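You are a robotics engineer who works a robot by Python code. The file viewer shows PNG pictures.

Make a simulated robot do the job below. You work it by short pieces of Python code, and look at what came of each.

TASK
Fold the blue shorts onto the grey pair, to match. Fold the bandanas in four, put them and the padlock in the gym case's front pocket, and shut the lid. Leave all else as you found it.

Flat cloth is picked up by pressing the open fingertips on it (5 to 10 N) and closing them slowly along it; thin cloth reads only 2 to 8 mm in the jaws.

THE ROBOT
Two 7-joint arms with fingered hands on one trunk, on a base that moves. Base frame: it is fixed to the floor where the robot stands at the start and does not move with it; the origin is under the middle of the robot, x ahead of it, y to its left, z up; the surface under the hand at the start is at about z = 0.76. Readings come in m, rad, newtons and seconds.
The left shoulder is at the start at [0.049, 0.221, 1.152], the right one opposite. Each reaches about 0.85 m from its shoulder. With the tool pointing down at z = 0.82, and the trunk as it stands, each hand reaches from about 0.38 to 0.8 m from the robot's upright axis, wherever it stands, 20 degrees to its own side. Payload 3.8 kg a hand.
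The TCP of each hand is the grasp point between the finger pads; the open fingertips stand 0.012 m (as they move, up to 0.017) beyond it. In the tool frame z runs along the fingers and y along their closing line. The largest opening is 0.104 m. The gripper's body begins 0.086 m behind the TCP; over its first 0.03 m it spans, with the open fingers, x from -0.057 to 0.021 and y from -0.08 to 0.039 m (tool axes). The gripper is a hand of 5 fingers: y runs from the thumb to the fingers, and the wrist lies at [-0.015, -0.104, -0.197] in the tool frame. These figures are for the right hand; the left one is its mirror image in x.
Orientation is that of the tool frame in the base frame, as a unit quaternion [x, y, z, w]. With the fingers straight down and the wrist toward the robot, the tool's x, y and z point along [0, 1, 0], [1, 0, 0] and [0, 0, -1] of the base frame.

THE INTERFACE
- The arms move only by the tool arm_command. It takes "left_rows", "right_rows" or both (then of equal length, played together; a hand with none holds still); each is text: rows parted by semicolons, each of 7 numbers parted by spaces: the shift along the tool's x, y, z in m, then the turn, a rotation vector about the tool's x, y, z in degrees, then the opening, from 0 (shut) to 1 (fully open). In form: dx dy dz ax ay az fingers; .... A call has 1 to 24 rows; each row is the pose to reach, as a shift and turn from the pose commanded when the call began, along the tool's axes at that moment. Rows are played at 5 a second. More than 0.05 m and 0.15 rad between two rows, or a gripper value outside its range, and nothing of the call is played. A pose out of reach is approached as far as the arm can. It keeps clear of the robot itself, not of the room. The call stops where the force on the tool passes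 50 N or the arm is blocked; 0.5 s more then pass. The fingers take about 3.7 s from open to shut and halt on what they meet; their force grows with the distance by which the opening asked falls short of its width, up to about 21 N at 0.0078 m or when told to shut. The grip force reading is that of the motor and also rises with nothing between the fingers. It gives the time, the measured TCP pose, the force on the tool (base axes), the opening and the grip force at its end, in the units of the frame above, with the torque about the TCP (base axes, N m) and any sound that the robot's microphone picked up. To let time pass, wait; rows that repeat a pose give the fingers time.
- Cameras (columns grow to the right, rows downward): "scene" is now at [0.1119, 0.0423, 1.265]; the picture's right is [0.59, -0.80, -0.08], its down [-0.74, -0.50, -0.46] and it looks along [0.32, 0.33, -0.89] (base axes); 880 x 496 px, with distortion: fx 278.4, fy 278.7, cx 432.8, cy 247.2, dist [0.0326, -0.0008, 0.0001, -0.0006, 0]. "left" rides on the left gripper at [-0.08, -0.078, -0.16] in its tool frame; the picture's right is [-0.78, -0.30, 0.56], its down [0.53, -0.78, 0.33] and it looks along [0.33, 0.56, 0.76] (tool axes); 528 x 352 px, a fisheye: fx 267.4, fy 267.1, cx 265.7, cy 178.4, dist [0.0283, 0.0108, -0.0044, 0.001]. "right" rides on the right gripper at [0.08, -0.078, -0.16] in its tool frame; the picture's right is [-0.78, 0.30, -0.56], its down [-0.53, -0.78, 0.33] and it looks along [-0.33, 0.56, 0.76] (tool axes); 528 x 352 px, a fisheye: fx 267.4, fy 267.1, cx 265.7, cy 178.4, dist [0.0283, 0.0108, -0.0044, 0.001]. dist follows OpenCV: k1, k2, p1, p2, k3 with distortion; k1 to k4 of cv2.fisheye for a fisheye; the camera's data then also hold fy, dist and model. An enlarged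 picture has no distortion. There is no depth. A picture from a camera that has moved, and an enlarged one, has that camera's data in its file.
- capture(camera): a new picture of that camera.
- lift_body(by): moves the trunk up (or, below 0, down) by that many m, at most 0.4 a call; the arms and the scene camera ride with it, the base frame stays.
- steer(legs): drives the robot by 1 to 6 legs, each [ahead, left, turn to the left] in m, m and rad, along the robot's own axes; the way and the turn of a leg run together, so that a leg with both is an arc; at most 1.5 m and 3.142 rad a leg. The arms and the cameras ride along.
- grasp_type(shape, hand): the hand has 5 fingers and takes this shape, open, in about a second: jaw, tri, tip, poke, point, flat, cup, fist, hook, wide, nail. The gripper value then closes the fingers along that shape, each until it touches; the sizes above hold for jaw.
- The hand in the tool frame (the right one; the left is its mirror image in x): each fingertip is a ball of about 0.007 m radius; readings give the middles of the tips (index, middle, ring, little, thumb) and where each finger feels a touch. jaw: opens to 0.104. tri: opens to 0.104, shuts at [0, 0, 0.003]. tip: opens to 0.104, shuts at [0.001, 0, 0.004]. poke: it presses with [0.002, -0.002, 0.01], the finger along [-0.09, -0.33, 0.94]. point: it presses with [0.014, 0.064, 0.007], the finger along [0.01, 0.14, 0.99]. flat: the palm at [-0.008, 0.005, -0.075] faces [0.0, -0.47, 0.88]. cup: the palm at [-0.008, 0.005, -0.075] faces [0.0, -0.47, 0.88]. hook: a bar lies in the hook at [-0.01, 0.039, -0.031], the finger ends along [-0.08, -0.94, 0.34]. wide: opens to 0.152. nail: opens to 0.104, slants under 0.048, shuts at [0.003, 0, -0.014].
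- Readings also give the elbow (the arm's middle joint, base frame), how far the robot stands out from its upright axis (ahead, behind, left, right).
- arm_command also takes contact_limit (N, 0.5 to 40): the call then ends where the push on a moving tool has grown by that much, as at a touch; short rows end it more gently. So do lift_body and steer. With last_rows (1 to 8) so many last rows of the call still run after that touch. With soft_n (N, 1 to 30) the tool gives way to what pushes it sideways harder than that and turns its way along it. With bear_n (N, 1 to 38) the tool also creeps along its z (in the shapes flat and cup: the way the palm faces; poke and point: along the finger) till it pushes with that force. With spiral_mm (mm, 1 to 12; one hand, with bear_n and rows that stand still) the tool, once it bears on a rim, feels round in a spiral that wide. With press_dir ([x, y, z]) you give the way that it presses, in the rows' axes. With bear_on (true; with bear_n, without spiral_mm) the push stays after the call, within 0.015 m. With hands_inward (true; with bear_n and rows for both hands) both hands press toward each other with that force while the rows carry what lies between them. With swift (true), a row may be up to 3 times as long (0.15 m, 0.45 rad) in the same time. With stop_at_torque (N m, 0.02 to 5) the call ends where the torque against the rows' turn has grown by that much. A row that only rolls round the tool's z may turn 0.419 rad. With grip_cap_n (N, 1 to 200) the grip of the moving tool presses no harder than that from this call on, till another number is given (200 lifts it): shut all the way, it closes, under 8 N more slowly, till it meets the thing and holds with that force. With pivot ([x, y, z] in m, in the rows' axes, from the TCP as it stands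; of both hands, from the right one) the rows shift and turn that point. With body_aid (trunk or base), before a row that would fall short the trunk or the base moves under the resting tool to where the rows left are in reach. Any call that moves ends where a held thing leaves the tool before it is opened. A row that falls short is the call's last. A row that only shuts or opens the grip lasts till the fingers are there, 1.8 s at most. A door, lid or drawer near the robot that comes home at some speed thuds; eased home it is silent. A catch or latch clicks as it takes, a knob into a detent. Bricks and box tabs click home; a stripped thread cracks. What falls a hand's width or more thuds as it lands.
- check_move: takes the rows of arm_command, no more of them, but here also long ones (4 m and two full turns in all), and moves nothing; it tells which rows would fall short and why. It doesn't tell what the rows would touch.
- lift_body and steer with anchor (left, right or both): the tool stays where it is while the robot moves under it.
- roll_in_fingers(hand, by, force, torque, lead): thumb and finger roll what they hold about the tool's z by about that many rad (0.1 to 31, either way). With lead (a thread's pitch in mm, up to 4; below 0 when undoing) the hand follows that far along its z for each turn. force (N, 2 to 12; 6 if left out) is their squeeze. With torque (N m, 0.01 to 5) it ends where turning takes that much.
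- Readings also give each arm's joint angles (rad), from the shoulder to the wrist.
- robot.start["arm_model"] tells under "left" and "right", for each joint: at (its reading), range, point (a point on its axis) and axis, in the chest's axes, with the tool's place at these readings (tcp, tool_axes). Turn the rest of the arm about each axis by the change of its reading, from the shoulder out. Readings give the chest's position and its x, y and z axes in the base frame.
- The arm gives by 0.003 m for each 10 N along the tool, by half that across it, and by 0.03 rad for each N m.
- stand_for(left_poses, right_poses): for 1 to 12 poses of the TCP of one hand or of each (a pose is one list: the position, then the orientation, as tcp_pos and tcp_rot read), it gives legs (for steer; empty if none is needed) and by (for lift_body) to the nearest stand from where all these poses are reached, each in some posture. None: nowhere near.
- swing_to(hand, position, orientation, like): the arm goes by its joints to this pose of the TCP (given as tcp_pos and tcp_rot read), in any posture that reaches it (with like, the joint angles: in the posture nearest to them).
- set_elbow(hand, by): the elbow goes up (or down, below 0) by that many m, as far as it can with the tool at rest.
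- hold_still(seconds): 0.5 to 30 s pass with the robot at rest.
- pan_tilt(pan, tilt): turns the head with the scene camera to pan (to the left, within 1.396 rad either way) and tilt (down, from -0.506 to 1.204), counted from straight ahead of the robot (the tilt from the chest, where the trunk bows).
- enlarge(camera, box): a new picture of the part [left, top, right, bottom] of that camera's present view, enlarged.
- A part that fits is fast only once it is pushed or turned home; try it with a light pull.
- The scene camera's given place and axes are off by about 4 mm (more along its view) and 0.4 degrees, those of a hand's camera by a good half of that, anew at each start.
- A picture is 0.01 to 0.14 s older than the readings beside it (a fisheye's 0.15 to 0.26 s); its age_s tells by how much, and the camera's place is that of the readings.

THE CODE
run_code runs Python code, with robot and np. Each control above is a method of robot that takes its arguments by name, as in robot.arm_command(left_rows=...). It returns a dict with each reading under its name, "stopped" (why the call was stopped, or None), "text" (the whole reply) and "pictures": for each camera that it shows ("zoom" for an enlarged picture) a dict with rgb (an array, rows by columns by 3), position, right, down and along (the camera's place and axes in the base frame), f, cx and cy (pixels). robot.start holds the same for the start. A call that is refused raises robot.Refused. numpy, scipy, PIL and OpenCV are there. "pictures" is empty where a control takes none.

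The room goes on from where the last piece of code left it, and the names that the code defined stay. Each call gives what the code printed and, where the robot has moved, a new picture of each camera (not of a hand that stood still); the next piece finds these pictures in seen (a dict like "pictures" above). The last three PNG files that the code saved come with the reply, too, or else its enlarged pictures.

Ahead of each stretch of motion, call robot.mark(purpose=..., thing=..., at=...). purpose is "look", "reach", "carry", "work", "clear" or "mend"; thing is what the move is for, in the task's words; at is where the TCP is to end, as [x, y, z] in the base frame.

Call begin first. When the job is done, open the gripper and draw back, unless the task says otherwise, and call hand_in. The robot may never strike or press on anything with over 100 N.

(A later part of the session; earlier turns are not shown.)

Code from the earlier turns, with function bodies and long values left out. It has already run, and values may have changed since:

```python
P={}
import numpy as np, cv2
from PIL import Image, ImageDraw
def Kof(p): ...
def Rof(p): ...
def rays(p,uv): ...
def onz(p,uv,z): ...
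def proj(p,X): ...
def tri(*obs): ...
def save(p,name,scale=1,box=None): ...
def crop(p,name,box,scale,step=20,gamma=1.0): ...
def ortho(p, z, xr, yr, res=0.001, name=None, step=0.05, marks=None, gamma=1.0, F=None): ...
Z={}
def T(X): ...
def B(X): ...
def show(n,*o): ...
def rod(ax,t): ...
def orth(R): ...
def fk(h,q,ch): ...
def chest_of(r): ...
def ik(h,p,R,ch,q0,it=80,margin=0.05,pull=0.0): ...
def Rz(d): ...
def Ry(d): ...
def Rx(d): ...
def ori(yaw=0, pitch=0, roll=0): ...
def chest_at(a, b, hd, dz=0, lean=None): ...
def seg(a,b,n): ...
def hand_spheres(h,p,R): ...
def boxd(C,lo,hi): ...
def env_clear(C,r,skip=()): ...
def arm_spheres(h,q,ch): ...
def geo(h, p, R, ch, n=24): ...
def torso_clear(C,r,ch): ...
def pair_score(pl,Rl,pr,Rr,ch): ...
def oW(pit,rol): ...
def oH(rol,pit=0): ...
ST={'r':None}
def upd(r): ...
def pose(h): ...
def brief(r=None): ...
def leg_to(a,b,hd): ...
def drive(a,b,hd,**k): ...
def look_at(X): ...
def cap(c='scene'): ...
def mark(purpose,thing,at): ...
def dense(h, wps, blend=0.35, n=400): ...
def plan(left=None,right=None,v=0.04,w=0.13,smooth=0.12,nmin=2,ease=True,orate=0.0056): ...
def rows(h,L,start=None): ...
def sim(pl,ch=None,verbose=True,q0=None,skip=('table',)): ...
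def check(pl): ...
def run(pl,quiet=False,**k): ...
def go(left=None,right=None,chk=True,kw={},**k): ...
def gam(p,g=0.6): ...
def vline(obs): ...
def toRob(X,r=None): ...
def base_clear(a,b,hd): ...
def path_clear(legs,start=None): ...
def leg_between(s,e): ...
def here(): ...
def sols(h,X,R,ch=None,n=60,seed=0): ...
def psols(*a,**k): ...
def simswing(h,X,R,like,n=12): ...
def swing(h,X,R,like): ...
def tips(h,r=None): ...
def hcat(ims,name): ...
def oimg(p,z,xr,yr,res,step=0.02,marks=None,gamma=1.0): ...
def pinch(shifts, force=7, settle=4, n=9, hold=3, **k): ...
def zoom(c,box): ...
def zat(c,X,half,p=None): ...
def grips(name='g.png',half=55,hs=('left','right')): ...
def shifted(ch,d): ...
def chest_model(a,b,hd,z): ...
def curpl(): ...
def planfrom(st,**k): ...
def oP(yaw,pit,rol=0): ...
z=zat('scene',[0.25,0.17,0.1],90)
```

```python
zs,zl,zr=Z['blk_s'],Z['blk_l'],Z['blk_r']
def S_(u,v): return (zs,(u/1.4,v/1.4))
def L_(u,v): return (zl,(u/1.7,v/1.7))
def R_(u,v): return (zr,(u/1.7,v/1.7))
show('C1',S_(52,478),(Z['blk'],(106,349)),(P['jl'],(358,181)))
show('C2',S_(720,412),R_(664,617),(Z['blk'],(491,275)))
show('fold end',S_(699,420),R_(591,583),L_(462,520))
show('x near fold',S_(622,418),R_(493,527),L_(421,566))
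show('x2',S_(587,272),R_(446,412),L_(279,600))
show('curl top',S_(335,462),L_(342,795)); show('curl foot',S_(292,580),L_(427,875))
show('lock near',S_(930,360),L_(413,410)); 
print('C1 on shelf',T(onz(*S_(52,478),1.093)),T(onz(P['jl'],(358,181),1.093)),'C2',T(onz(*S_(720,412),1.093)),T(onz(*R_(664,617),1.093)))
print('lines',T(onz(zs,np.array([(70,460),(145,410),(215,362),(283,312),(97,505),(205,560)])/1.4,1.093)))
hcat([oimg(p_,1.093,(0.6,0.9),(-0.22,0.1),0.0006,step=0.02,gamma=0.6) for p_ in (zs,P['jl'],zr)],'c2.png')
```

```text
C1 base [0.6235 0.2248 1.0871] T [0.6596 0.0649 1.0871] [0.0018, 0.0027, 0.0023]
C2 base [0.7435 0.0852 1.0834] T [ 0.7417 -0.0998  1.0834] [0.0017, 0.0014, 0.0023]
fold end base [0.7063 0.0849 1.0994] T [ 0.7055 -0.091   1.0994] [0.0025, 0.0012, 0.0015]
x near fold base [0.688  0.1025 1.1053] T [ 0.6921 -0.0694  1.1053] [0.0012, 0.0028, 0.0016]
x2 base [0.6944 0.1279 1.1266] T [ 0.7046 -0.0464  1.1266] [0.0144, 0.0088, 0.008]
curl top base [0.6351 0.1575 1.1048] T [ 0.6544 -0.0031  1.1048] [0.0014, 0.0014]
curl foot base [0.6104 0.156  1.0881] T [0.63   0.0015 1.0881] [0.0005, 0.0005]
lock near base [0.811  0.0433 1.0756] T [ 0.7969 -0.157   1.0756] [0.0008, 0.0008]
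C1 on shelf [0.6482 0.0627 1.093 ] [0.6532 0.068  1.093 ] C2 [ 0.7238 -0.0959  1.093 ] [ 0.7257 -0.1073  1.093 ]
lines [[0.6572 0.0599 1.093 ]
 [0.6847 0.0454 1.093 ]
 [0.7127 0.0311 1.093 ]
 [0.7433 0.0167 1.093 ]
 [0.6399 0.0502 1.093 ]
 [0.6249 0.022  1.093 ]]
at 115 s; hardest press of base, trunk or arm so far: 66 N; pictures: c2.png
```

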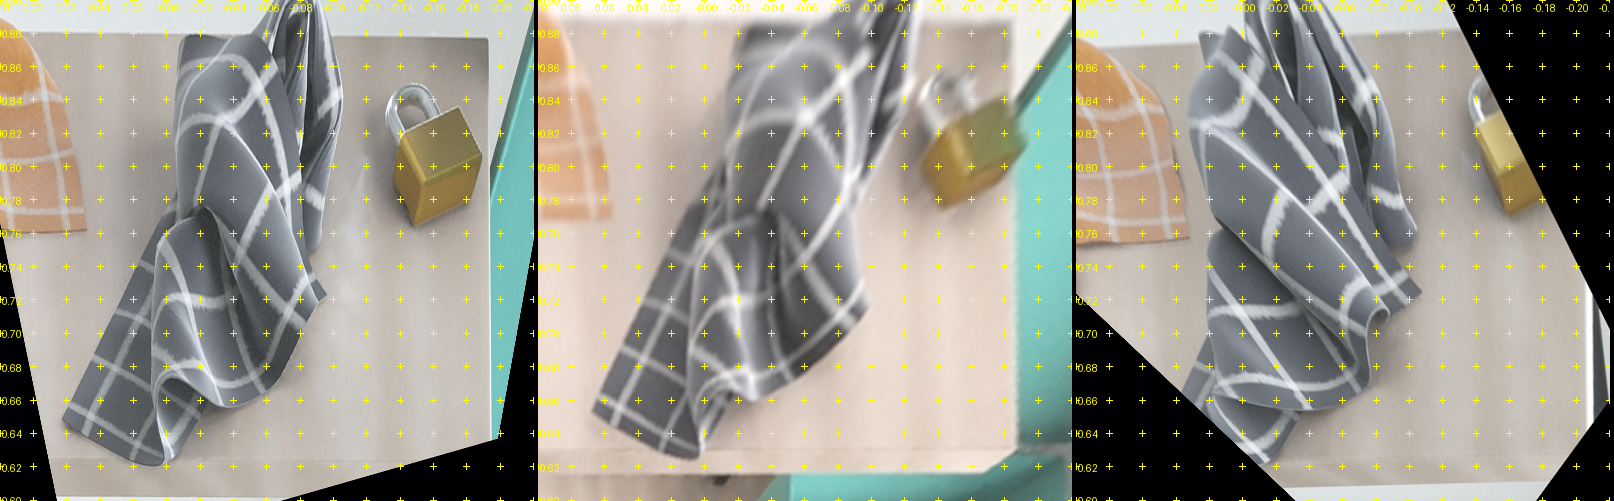

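```python
show('e1',S_(688,385),R_(657,592)); show('e2',S_(655,268),R_(666,498)); show('e3',S_(597,155),R_(660,398)); show('pile foot',S_(700,347),R_(716,590))
show('shelf FR',S_(1190,650),R_(800,872)) 
# calibrate the scene camera against the fingertips seen in it
ps=P['j']; 
zf=zoom('scene',[0,0,880,496]) if False else None
print(ST['r']['text'])
```

```text
e1 base [0.751  0.0965 1.0827] T [ 0.7517 -0.0906  1.0827] [0.0002, 0.0002]
e2 base [0.7567 0.1121 1.1119] T [ 0.7611 -0.0769  1.1119] [0.0002, 0.0002]
e3 base [0.7633 0.1336 1.1365] T [ 0.7728 -0.0577  1.1365] [0.0002, 0.0002]
pile foot base [0.7838 0.0998 1.0784] T [ 0.7843 -0.0956  1.0784] [0.0019, 0.0019]
shelf FR base [ 0.7034 -0.0295  1.077 ] T [ 0.6747 -0.2012  1.077 ] [0.0001, 0.0001]
time: 114.9
left_tcp_pos: [0.5314, 0.2845, 1.1901]
left_tcp_rot: [0.705, 0.687, 0.142, 0.103]
left_wrist_force: [-0.3, 0.5, 0.5]
left_moment: [-0.04, 0.03, -0.05]
left_opening: 0.049
left_finger_force: 0.1
left_shape: jaw
left_fingertips: [[-0.0067, 0.0315, 0.0041], [0.0109, 0.0322, 0.0036], [0.0283, 0.0315, 0.0004], [0.0428, 0.0337, -0.0113], [-0.0001, -0.0326, 0.0032]]
left_joint angles: [0.984, 1.173, -0.733, 2.173, 0.853, -1.169, 0.709]
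left_elbow: [0.1161, 0.4793, 1.2322]
right_tcp_pos: [0.602, -0.1797, 1.1902]
right_tcp_rot: [0.578, 0.797, 0.124, 0.124]
right_wrist_force: [1.0, -0.5, 0.9]
right_moment: [-0.01, 0.19, 0.08]
right_opening: 0.049
right_finger_force: 0.1
right_shape: jaw
right_fingertips: [[0.0066, 0.0321, 0.0038], [-0.0111, 0.032, 0.0039], [-0.028, 0.0319, -0.0005], [-0.0433, 0.0341, -0.0121], [0.0004, -0.033, 0.0034]]
right_joint angles: [0.747, 1.133, -0.457, 2.189, 0.831, -1.232, 0.637]
right_elbow: [0.2622, -0.4731, 1.2049]
trunk travel left (down, up): [-0.361, 0.096]
robot x, y, heading: [0.0608, -0.018, 0.166]
stands out: [0.57, 0.36, 0.56, 0.56]
chest position: [0.0367, -0.0236, 1.2903]
chest axes: [[0.9865, 0.1618, -0.0258], [-0.1618, 0.9868, 0.0], [0.0254, 0.0042, 0.9997]]
head pan, tilt: [0.45, 1.199]
hardest press of base, trunk or arm so far: 66 N
stops so far: 2
at 115 s; hardest press of base, trunk or arm so far: 66 N; pictures: none, as the robot has not moved
```

```python
l=[leg_between(here(),np.array([0.035,-0.058,0.]))]; print(l,path_clear(l))
mark('mend','base clear of the table leg',[0.54,-0.3,1.19])
r=upd(robot.steer(legs=l)); print(r['stopped'],here())
r=look_at([0.66,0.0,1.0]); brief()
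pl=plan(left=[([0.63,0.08,1.19],oP(-5,10),0.05),([0.668,0.05,1.145],oP(-5,0),0.05)],right=[([0.68,-0.15,1.2],oP(5,10),0.045),([0.722,-0.094,1.15],oP(0,0),0.04)]); q=sim(pl); check(pl)
```

```text
[[-0.0185, -0.0264, 0.0818]] ([array([-0.007, -0.004, -0.   ,  0.003,  0.007,  0.01 ,  0.013,  0.017,  0.02 ,  0.024, -0.007])], (np.float64(0.035), np.float64(-0.058), np.float64(-0.0)))
None [ 0.034  -0.0631 -0.449 ]
t 117.7 stopped: None
  left T [0.5486 0.1639 1.1902] z [ 0.35 -0.01 -0.94] y [ 0.92 -0.19  0.34] F [0.2 0.5 0.4] open 0.049 grip 0.1 elbow [0.17 0.42 1.23] q [ 0.98  1.17 -0.73  2.17  0.85 -1.17  0.71]
  right T [ 0.5419 -0.3058  1.1902] z [ 0.35 -0.   -0.94] y [0.93 0.15 0.34] F [ 0.9 -0.4  1.1] open 0.049 grip 0.1 elbow [ 0.16 -0.54  1.2 ] q [ 0.75  1.13 -0.46  2.19  0.83 -1.23  0.64]
  robot T [ 0.034 -0.063] hd -0.4 chest z 1.2903 lean 1.5
  > hardest press of base, trunk or arm so far: 66 N
  > stops so far: 2
10 rows {'left env': (0.058, 'shelf', 9.0), 'left err': (-0.0001, 9.0), 'left torso': (0.114, 9.0), 'right env': (0.063, 'shelf', 9.0), 'right err': (-0.0001, 2.0), 'right torso': (0.067, 9.0), 'arms': (0.0, 8.0)} {'left': array([ 1.31,  0.43, -0.96,  1.33,  0.79, -1.43,  0.6 ]), 'right': array([ 1.43,  0.02, -0.88,  0.78,  0.58, -1.35,  0.57])}
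check: every row is in reach
at 118 s; hardest press of base, trunk or arm so far: 66 N; pictures: scene, right, left
```

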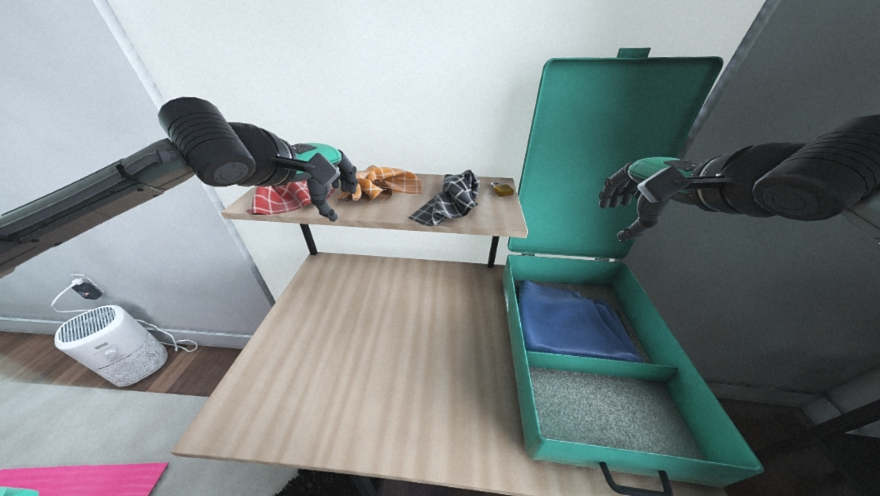

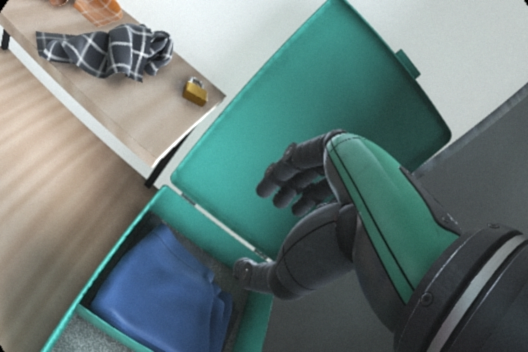

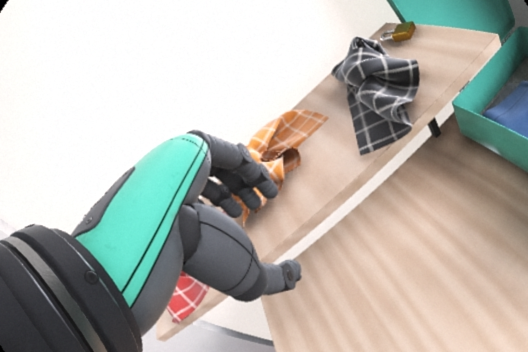

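```python
Z['or_l1']=zat('left',[0.76,0.15,1.11],65); Z['or_s1']=zat('scene',[0.76,0.15,1.11],60)
mark('reach','black bandana, two corners',[0.722,-0.094,1.15]); r=run(pl)
print(tips('left'),tips('right'))
hl=zat('left',[0.67,0.04,1.095],70); hr=zat('right',[0.72,-0.09,1.1],70)
save(np.hstack([gam(hl),gam(hr)]),'c1.png',1.4)
hcat([oimg(cap('left'),1.093,(0.6,0.76),(-0.04,0.12),0.0003,marks=tips('left'),gamma=0.6),oimg(cap('right'),1.093,(0.64,0.80),(-0.17,-0.01),0.0003,marks=tips('right'),gamma=0.6)],'c2.png')
```

```text
t 120.3 stopped: None
  left T [0.6679 0.0498 1.1451] z [ 0.  0. -1.] y [ 1.   -0.09  0.  ] F [-0.3  0.3 -0.1] open 0.049 grip 0.1 elbow [0.32 0.26 1.23] q [ 1.3   0.43 -0.94  1.33  0.78 -1.44  0.6 ]
  right T [ 0.7219 -0.0941  1.1499] z [ 0. -0. -1.] y [1. 0. 0.] F [-0.2 -0.1  0.1] open 0.0405 grip 0.1 elbow [ 0.34 -0.26  1.26] q [ 1.42  0.02 -0.86  0.79  0.56 -1.36  0.56]
  robot T [ 0.034 -0.063] hd -0.4 chest z 1.2903 lean 1.5
  > left joints allow a turn about the tool's z of: [1.222, -0.873]
  > right joints allow a turn about the tool's z of: [0.524, -0.698]
  > hardest press of base, trunk or arm so far: 66 N
  > stops so far: 2
[[0.6987 0.0403 1.141 ]
 [0.701  0.0577 1.1416]
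 [0.7019 0.0751 1.1448]
 [0.7053 0.0893 1.1565]
 [0.6354 0.0526 1.1419]] [[ 0.7502 -0.0878  1.1465]
 [ 0.7489 -0.106   1.1457]
 [ 0.7492 -0.1217  1.1503]
 [ 0.7523 -0.1369  1.1619]
 [ 0.6939 -0.094   1.1469]]
at 120 s; hardest press of base, trunk or arm so far: 66 N; pictures: scene, right, left, c1.png, c2.png
```

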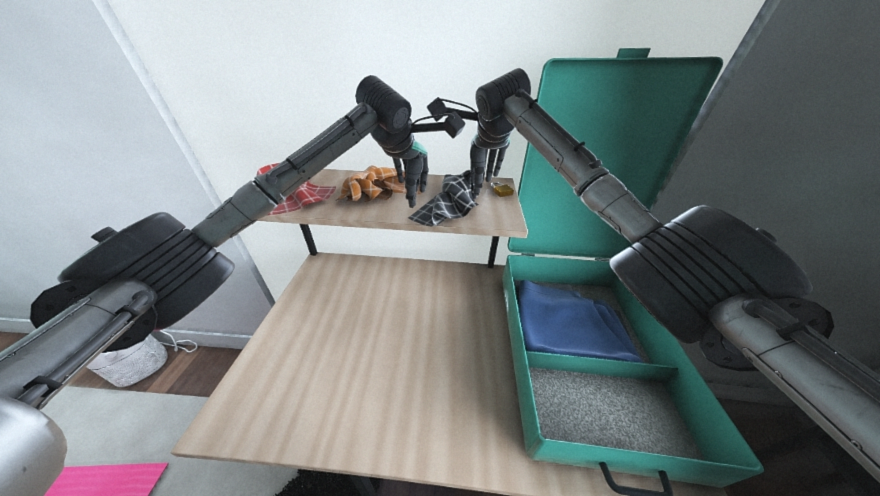

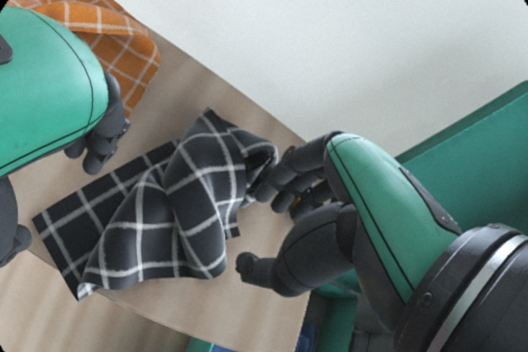

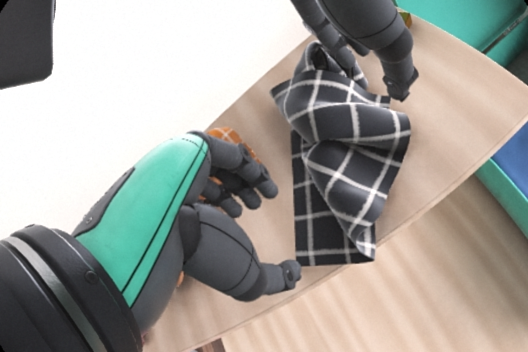

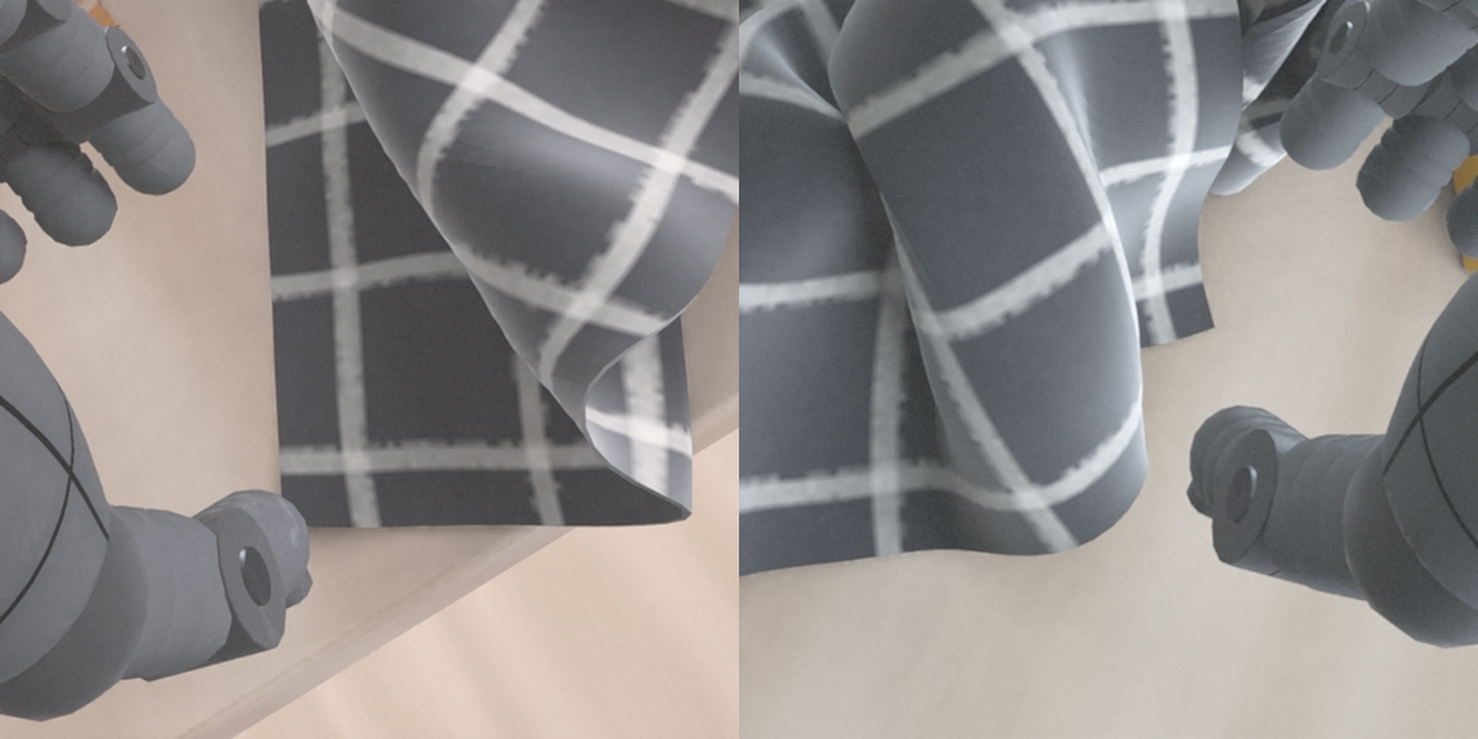

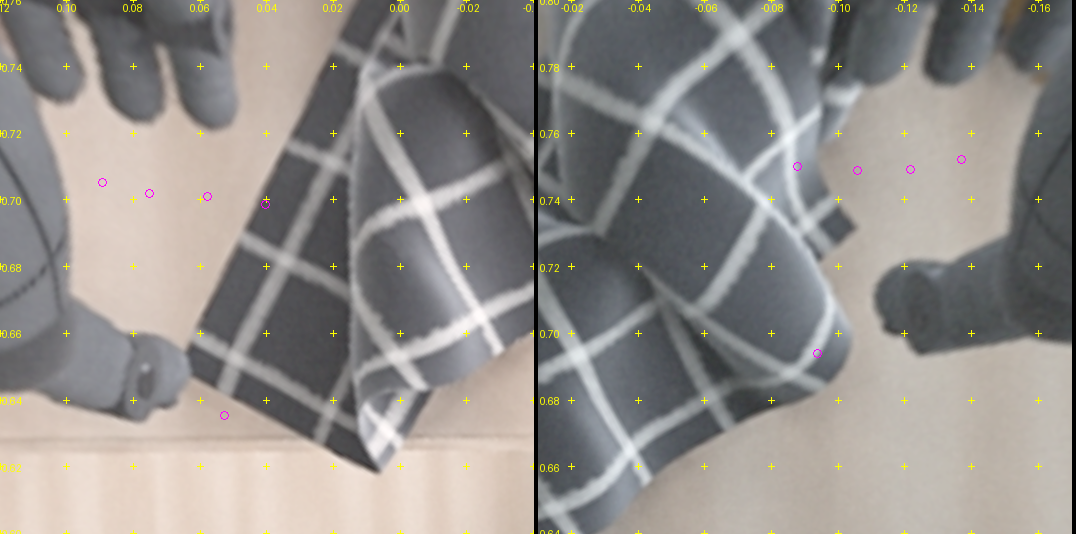

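```python
pl=plan(left=[([0.668,0.046,1.125],oP(-5,0),0.04),([0.668,0.046,1.107],oP(-5,0),0.038)],right=[([0.73,-0.092,1.13],oP(0,0),0.031),([0.729,-0.092,1.107],oP(0,0),0.031)],v=0.012)
if check(pl):
    r=run(pl)
    mark('work','pinch the black bandana',[0.729,-0.092,1.105])
    r=pinch({'left':[0,0,0],'right':[0,0,0]},force=6,settle=4,n=7,hold=3)
    grips(half=60)
```

```text
check: every row is in reach
t 121.9 stopped: None
  left T [0.6684 0.0461 1.1071] z [ 0.  0. -1.] y [ 1.   -0.09  0.  ] F [-0.2  0.4  0. ] open 0.0398 grip 0.0 elbow [0.32 0.26 1.21] q [ 1.25  0.44 -0.98  1.34  0.76 -1.37  0.63]
  right T [ 0.7289 -0.0914  1.1063] z [-0.01  0.01 -1.  ] y [ 1.   -0.01 -0.01] F [-0.1 -0.1  0.1] open 0.0317 grip 0.1 elbow [ 0.34 -0.26  1.24] q [ 1.37 -0.01 -0.87  0.72  0.54 -1.27  0.56]
  robot T [ 0.034 -0.063] hd -0.4 chest z 1.2904 lean 1.5
  > left joints allow a turn about the tool's z of: [1.222, -0.873]
  > right joints allow a turn about the tool's z of: [0.349, -0.698]
  > hardest press of base, trunk or arm so far: 66 N
  > stops so far: 2
t 126.3 stopped: None
  left T [0.667  0.0456 1.1038] z [ 0.01 -0.   -1.  ] y [ 1.   -0.08  0.01] F [0.5 0.4 7.1] open 0.0064 grip 20.5 elbow [0.31 0.26 1.21] q [ 1.24  0.44 -0.98  1.35  0.75 -1.36  0.64]
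  right T [ 0.7281 -0.0909  1.1023] z [ 0.    0.01 -1.  ] y [ 1. -0.  0.] F [ 0.1 -1.5  6.9] open 0.0044 grip 21.2 elbow [ 0.34 -0.26  1.24] q [ 1.36 -0.   -0.87  0.73  0.53 -1.25  0.57]
  robot T [ 0.034 -0.063] hd -0.4 chest z 1.2903 lean 1.4
  > right_touch: [[0.0089, 0.0121, 0.0118], -, -, -, -]
  > left joints allow a turn about the tool's z of: [1.222, -0.873]
  > right joints allow a turn about the tool's z of: [0.349, -0.698]
  > hardest press of base, trunk or arm so far: 66 N
  > stops so far: 2
at 127 s; hardest press of base, trunk or arm so far: 66 N; pictures: scene, right, left, g.png
```

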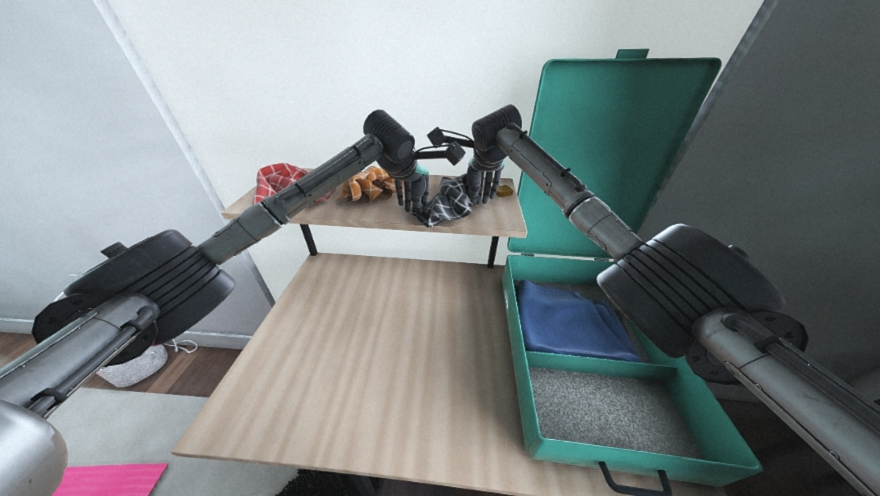

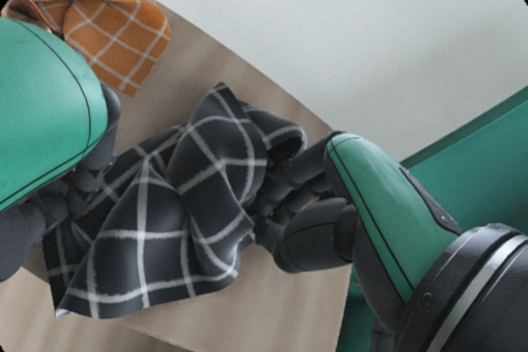

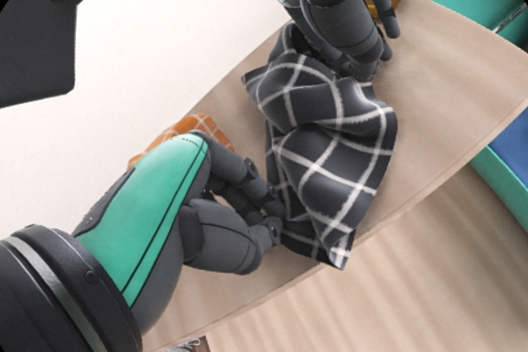

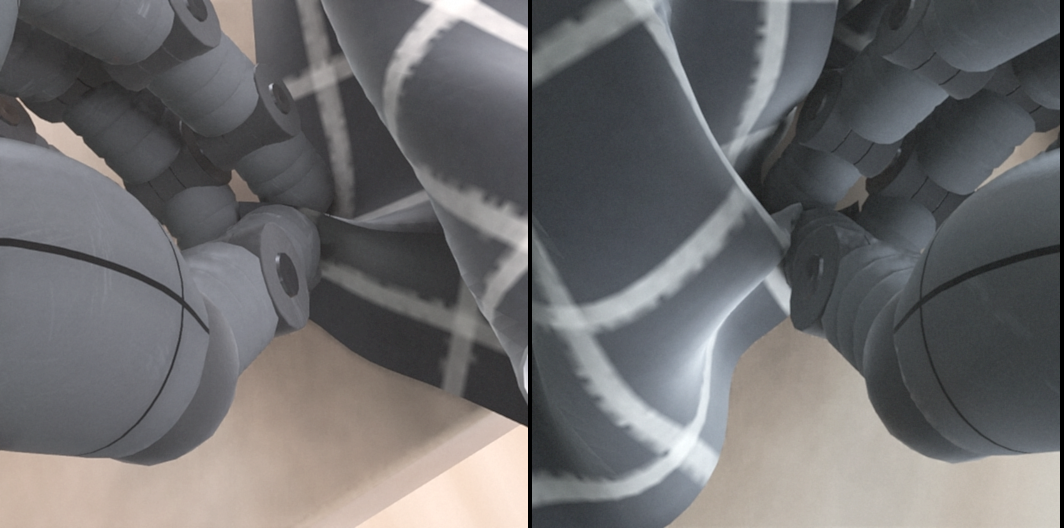

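```python
pl=plan(left=[([0.66,0.055,1.16],oP(-5,3),0),([0.60,0.085,1.22],oP(-5,8),0),([0.50,0.11,1.19],oP(-5,5),0)],right=[([0.72,-0.092,1.16],oP(0,3),0),([0.62,-0.09,1.22],oP(3,8),0),([0.50,-0.09,1.19],oP(5,5),0)],v=[0.02,0.03,0.03]); sim(pl)
if check(pl):
    mark('carry','black bandana',[0.50,-0.09,1.19]); r=run(pl)
    z=zat('scene',[0.5,0.01,1.06],190); save(gam(z,0.6),'c2.png',1.2)
```

```text
14 rows {'left env': (0.019, 'shelf', 0.0), 'left err': (-0.0001, 1.0), 'left torso': (0.113, 0.0), 'right env': (0.017, 'shelf', 0.0), 'right err': (-0.0001, 1.0), 'right torso': (0.063, 0.0), 'arms': (-0.024, 7.0)} {'left': array([ 1.12,  0.92, -0.76,  2.16,  0.94, -1.63,  0.86]), 'right': array([ 1.12,  0.36, -0.82,  2.01,  0.58, -1.91,  0.92])}
check: every row is in reach
t 129.7 stopped: None
  left T [0.5017 0.1112 1.1857] z [ 0.08  0.   -1.  ] y [ 0.99 -0.09  0.08] F [-0.   0.3  0.2] open 0.0057 grip 20.9 elbow [0.23 0.38 1.22] q [ 1.11  0.92 -0.76  2.16  0.94 -1.64  0.85]
  right T [ 0.5013 -0.0904  1.1864] z [ 0.08 -0.   -1.  ] y [0.99 0.09 0.08] F [ 0.3 -0.5  0.2] open 0.0023 grip 20.8 elbow [ 0.31 -0.36  1.17] q [ 1.1   0.36 -0.81  2.02  0.58 -1.91  0.91]
  robot T [ 0.034 -0.063] hd -0.4 chest z 1.29 lean 1.5
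  > left joints allow a turn about the tool's z of: [3.665, -2.443]
  > right joints allow a turn about the tool's z of: [2.443, -3.665]
  > hardest press of base, trunk or arm so far: 66 N
  > stops so far: 2
at 130 s; hardest press of base, trunk or arm so far: 66 N; pictures: scene, right, left, c2.png
```

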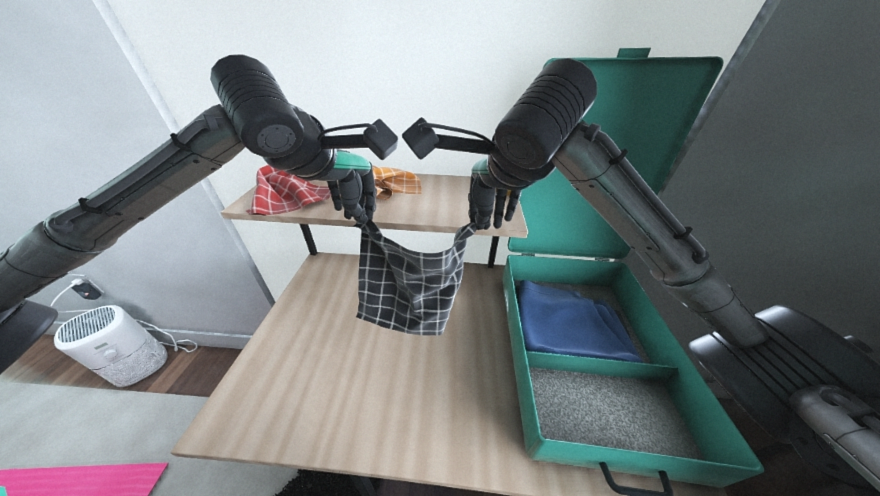

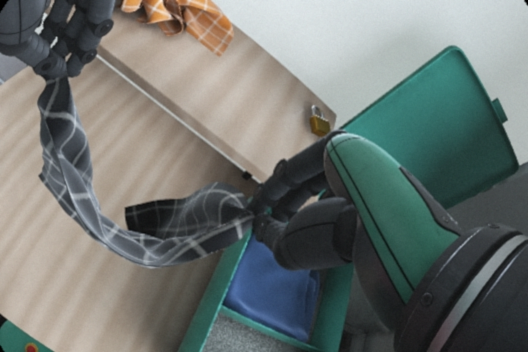

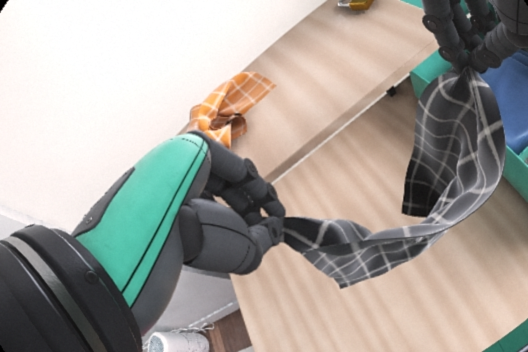

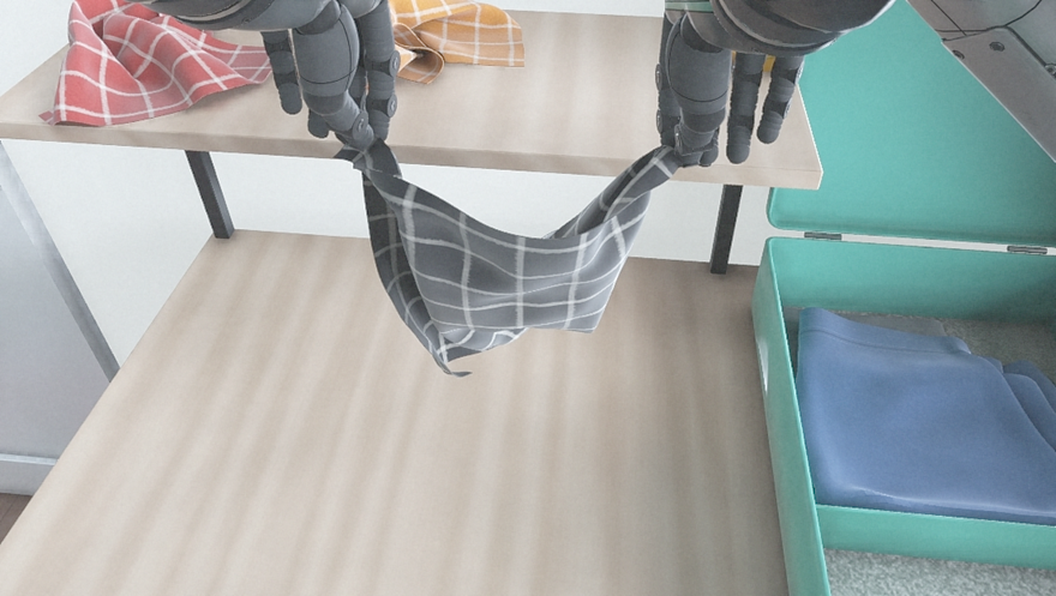

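```python
z=zat('scene',[0.5,0.01,1.06],150); pL,pR=cap('left'),cap('right')
crop(z,'c2.png',(200,20,700,497),2.2,step=50,gamma=0.6)
crop(pL,'c1.png',(250,30,528,320),3.2,gamma=0.6); crop(pR,'c3.png',(10,50,290,300),3.2,gamma=0.6)
```

```text
at 134 s; hardest press of base, trunk or arm so far: 66 N; pictures: c2.png, c1.png, c3.png
```

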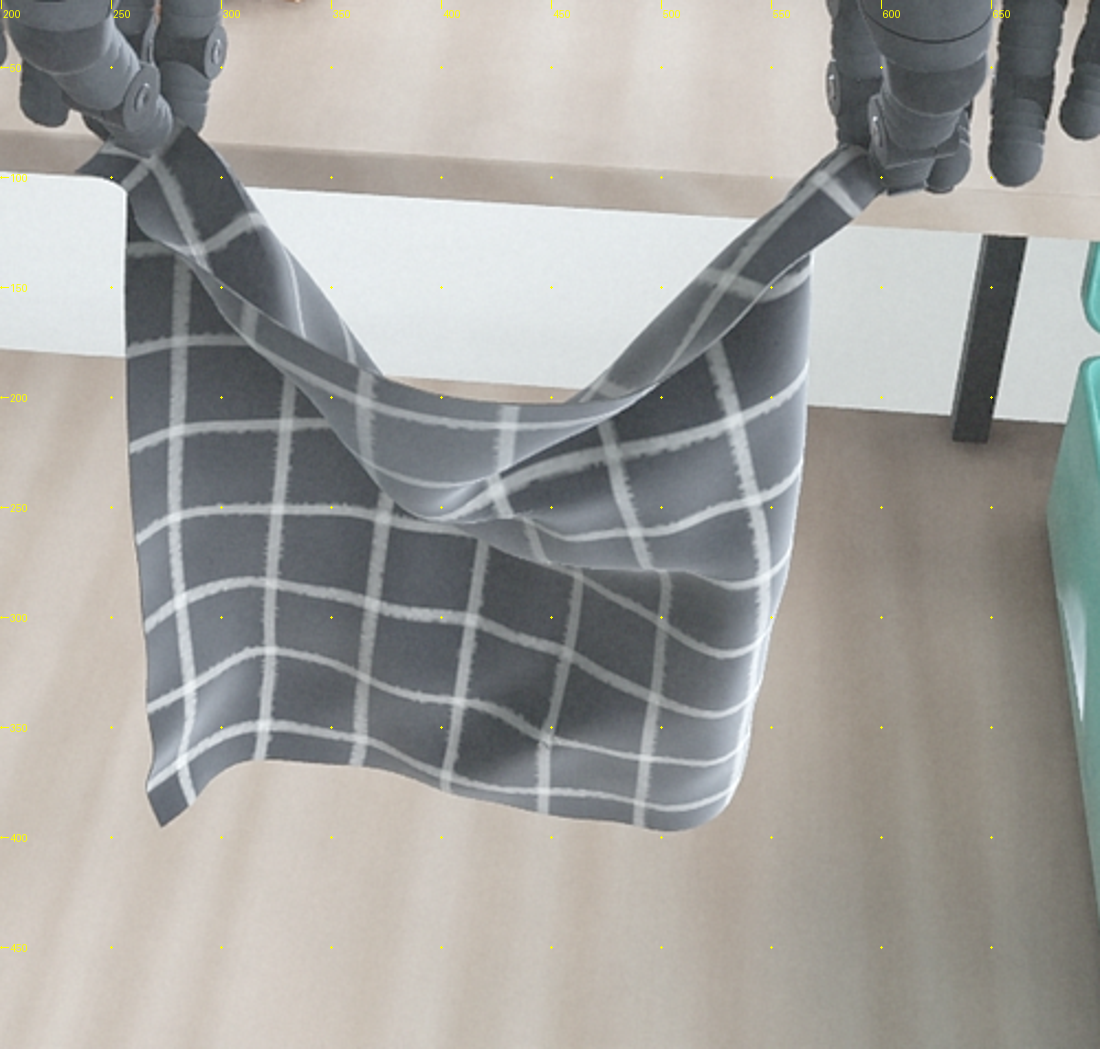

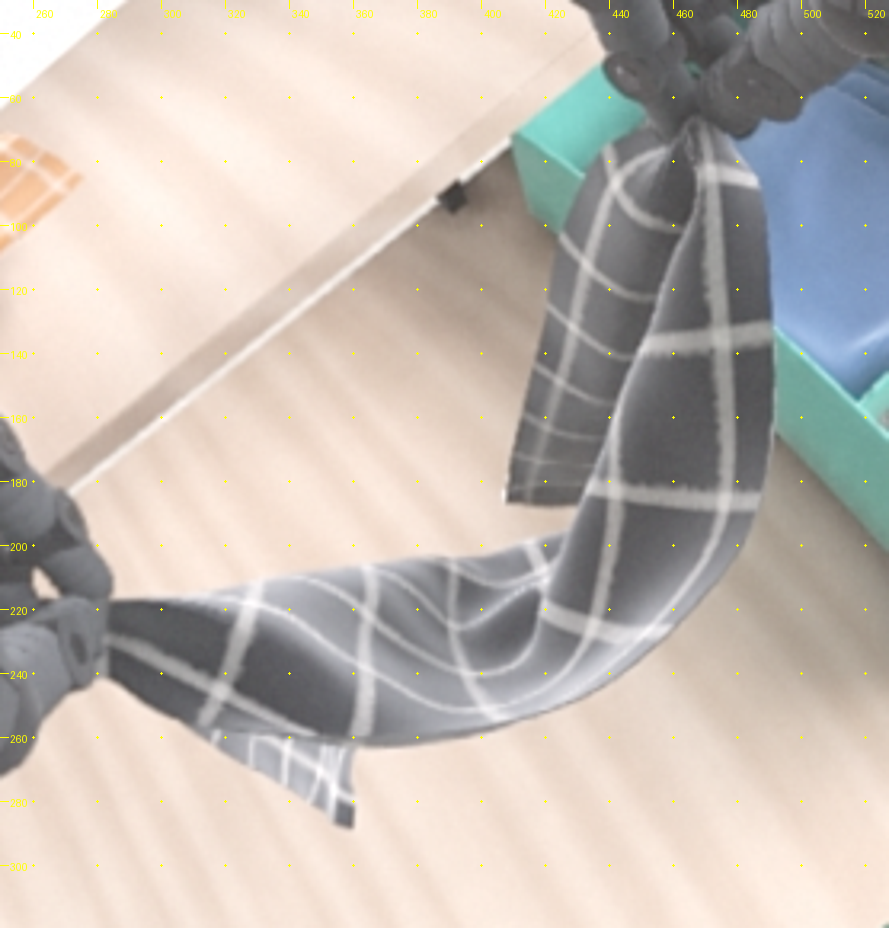

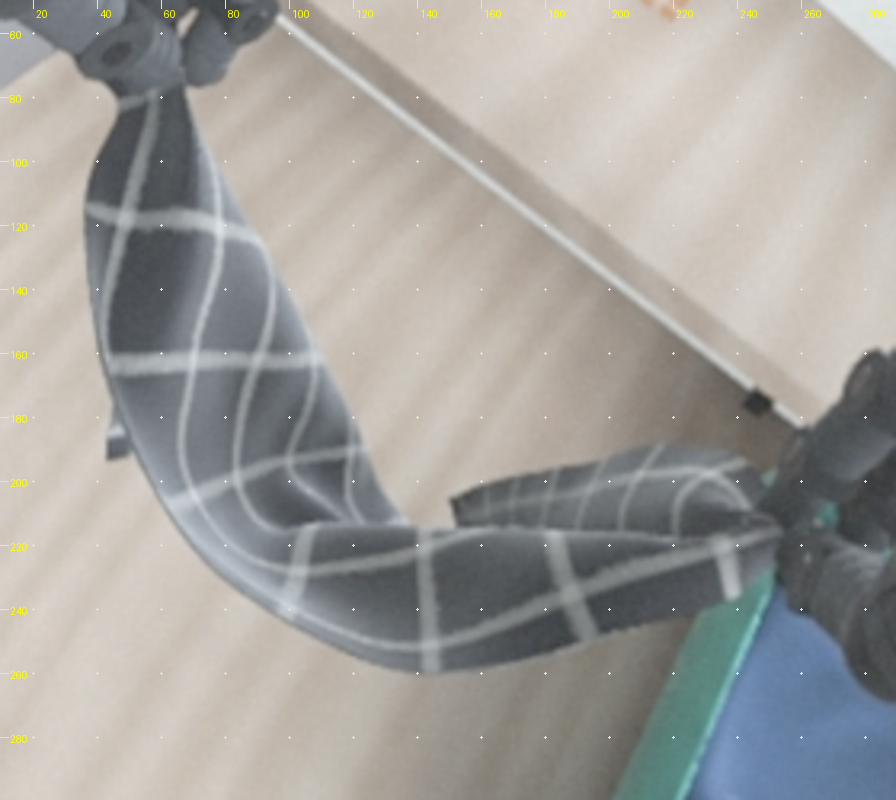

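```python
pl=plan(left=[([0.37,0.148,1.06],oP(-5,-18),0)],right=[([0.37,-0.09,1.06],oP(5,-18),0)],v=0.025); q=sim(pl)
pl2=planfrom(pl,left=[([0.39,0.15,1.0],oP(-5,-18),0),([0.56,0.15,0.85],oP(-5,-10),0),([0.67,0.15,0.795],oP(-5,3),0)],right=[([0.39,-0.09,1.0],oP(5,-18),0),([0.56,-0.09,0.85],oP(5,-10),0),([0.67,-0.09,0.795],oP(5,3),0)],v=0.03); sim(pl2,q0=q)
if check(pl):
    mark('work','spread the black bandana on the table',[0.37,-0.09,1.06]); r=run(pl)
```

```text
10 rows {'left env': (0.141, 'shelf', 1.0), 'left err': (-0.0, 0.0), 'left torso': (0.167, 0.0), 'right env': (0.141, 'shelf', 1.0), 'right err': (-0.0, 0.0), 'right torso': (0.102, 0.0), 'arms': (-0.005, 0.0)} {'left': array([ 0.77,  1.26, -0.74,  2.4 ,  1.18, -1.54,  0.93]), 'right': array([ 0.9 ,  0.5 , -0.97,  2.22,  0.83, -1.95,  1.2 ])}
17 rows {'left env': (0.05, 'shelf', 13.0), 'left err': (-0.0001, 16.0), 'left torso': (0.097, 16.0), 'right env': (0.05, 'shelf', 13.0), 'right err': (-0.0001, 13.0), 'right torso': (0.039, 16.0), 'arms': (0.032, 0.0)} {'left': array([ 0.83,  0.41, -1.02,  0.84,  0.62, -0.59,  0.45]), 'right': array([ 0.95, -0.02, -1.18,  0.53,  0.39, -0.62,  0.78])}
check: every row is in reach
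t 138.8 stopped: None
  left T [0.3707 0.1484 1.0605] z [-0.31  0.   -0.95] y [ 0.95 -0.09 -0.3 ] F [ 0.3  0.1 -0.3] open 0.0055 grip 20.5 elbow [0.14 0.43 1.22] q [ 0.77  1.26 -0.74  2.4   1.18 -1.53  0.93]
  right T [ 0.3697 -0.0908  1.0596] z [-0.31 -0.   -0.95] y [ 0.95  0.09 -0.31] F [-0.5  0.3 -0.8] open 0.0023 grip 21.0 elbow [ 0.28 -0.43  1.18] q [ 1.12  0.61 -1.17  2.23  0.99 -1.8   1.33]
  robot T [ 0.034 -0.063] hd -0.4 chest z 1.2907 lean 1.5
  > left joints allow a turn about the tool's z of: [3.84, -2.269]
  > right joints allow a turn about the tool's z of: [2.269, -4.014]
  > hardest press of base, trunk or arm so far: 66 N
  > stops so far: 2
at 139 s; hardest press of base, trunk or arm so far: 66 N; pictures: scene, right, left
```

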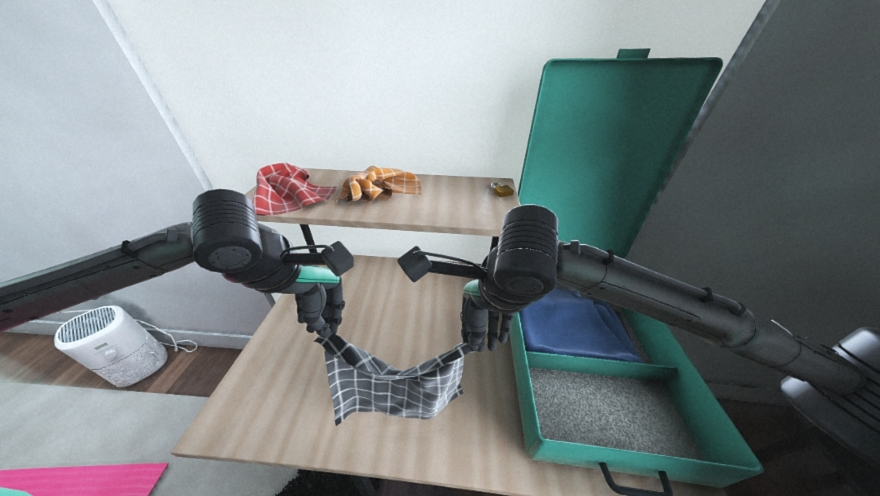

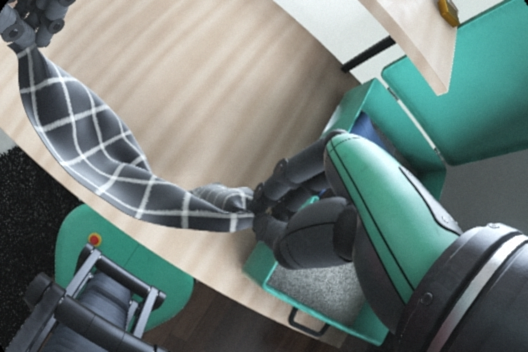

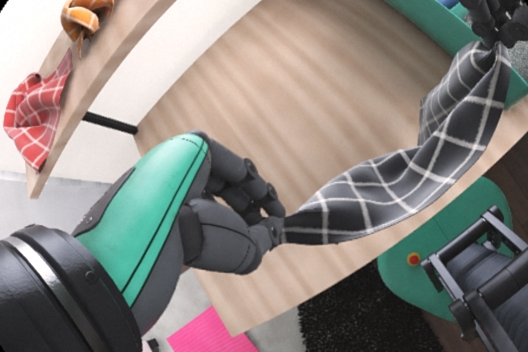

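```python
pL,pR=cap('left'),cap('right')
crop(pL,'c1.png',(260,20,528,270),3.6,gamma=0.6); crop(pR,'c3.png',(0,20,280,270),3.6,gamma=0.6)
```

```text
at 142 s; hardest press of base, trunk or arm so far: 66 N; pictures: c1.png, c3.png
```

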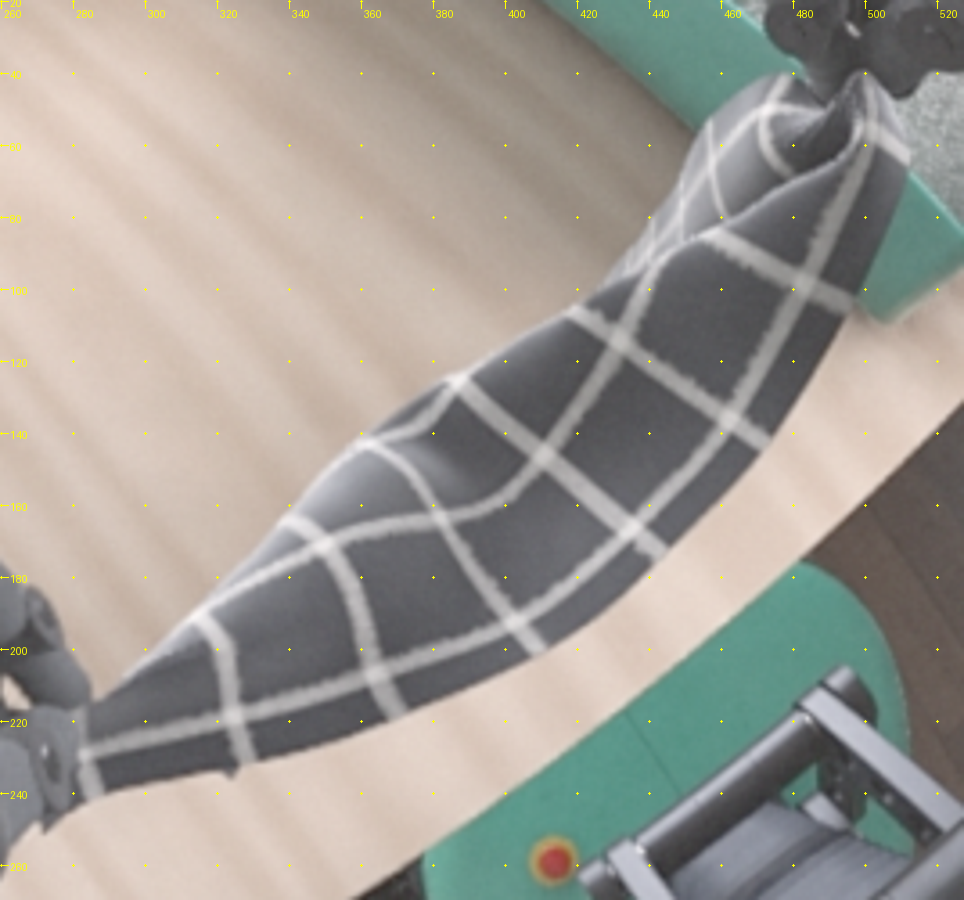

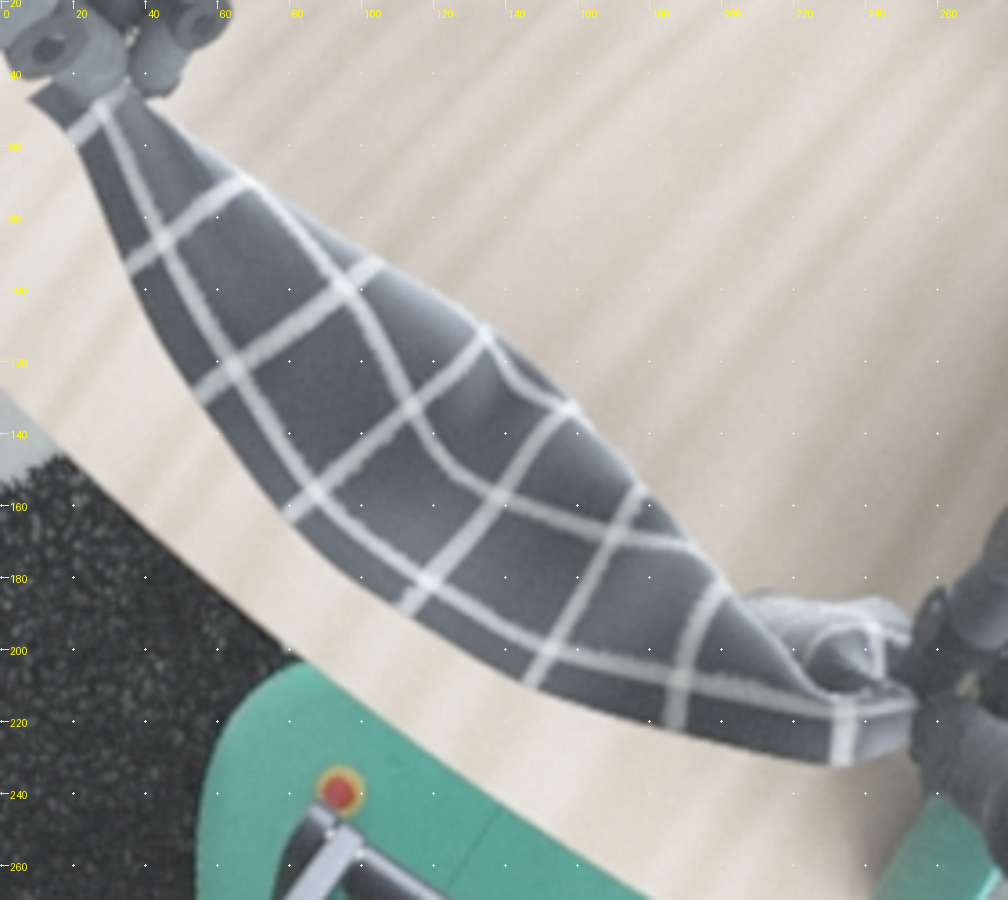

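```python
Lp=[(283,229),(324.5,218.5),(364.5,207),(403,192.5),(435.5,166.5),(463,135.5),(483.5,98.5),(501,55)]
Rp=[(27.5,50.5),(44.5,87),(65,122),(87,156.5),(118.5,181),(152.5,200),(189,209),(234,216.5)]
X=np.array([T(tri((pL,l),(pR,r_))[0]) for l,r_ in zip(Lp,Rp)]); print(X); d=np.linalg.norm(np.diff(X,axis=0),axis=1); print(d,d.sum())
print(tips('left')[[0,4]],tips('right')[[0,4]])
```

```text
[[ 0.37    0.1548  1.0227]
 [ 0.3582  0.1226  1.0083]
 [ 0.3473  0.0893  0.9952]
 [ 0.3369  0.0537  0.9889]
 [ 0.3373  0.0162  0.9917]
 [ 0.3422 -0.0185  1.0027]
 [ 0.353  -0.046   1.0244]
 [ 0.3666 -0.0743  1.0458]]
[0.0372 0.0374 0.0377 0.0376 0.0367 0.0367 0.038 ] 0.2612327121522655
[[0.3809 0.1418 1.0543]
 [0.3723 0.1481 1.0606]] [[ 0.3786 -0.0815  1.0526]
 [ 0.3737 -0.0907  1.0597]]
at 142 s; hardest press of base, trunk or arm so far: 66 N; pictures: none, as the robot has not moved
```

```python
print([tri((pL,l),(pR,r_))[1] for l,r_ in zip(Lp,Rp)], T(pL['position']),T(pR['position']))
def overlay(p,X,scale=3,box=None,g=0.6,rad=0.007):
    im=Image.fromarray(gam(p,g)); box=box or (0,0,im.width,im.height); im=im.crop(box); im=im.resize((int(im.width*scale),int(im.height*scale)),Image.BICUBIC); d=ImageDraw.Draw(im)
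    for x in X:
        u,v=(proj(p,B(x))-box[:2]+0.5)*scale; rr=rad/np.linalg.norm(B(x)-p['position'])*p['f']*scale; d.ellipse([u-rr,v-rr,u+rr,v+rr],outline=(255,0,255))
    return np.array(im)
al=np.vstack([tips('left'),tips('right')])
a=zoom('left',[450,0,528,80]); b=zoom('right',[0,0,80,80]); z=zat('scene',[0.37,0.03,1.03],125)
hcat([overlay(a,al,1.2),overlay(b,al,1.2)],'c1.png'); hcat([overlay(z,al,1.4)],'c2.png')
```

```text
[[0.0002, 0.0002], [0.0002, 0.0002], [0.0006, 0.0006], [0.0005, 0.0005], [0.0008, 0.0008], [0.0006, 0.0006], [0.0007, 0.0007], [0.0006, 0.0006]] [0.3387 0.0751 1.2382] [ 0.3382 -0.0175  1.2384]
at 142 s; hardest press of base, trunk or arm so far: 66 N; pictures: c1.png, c2.png
```

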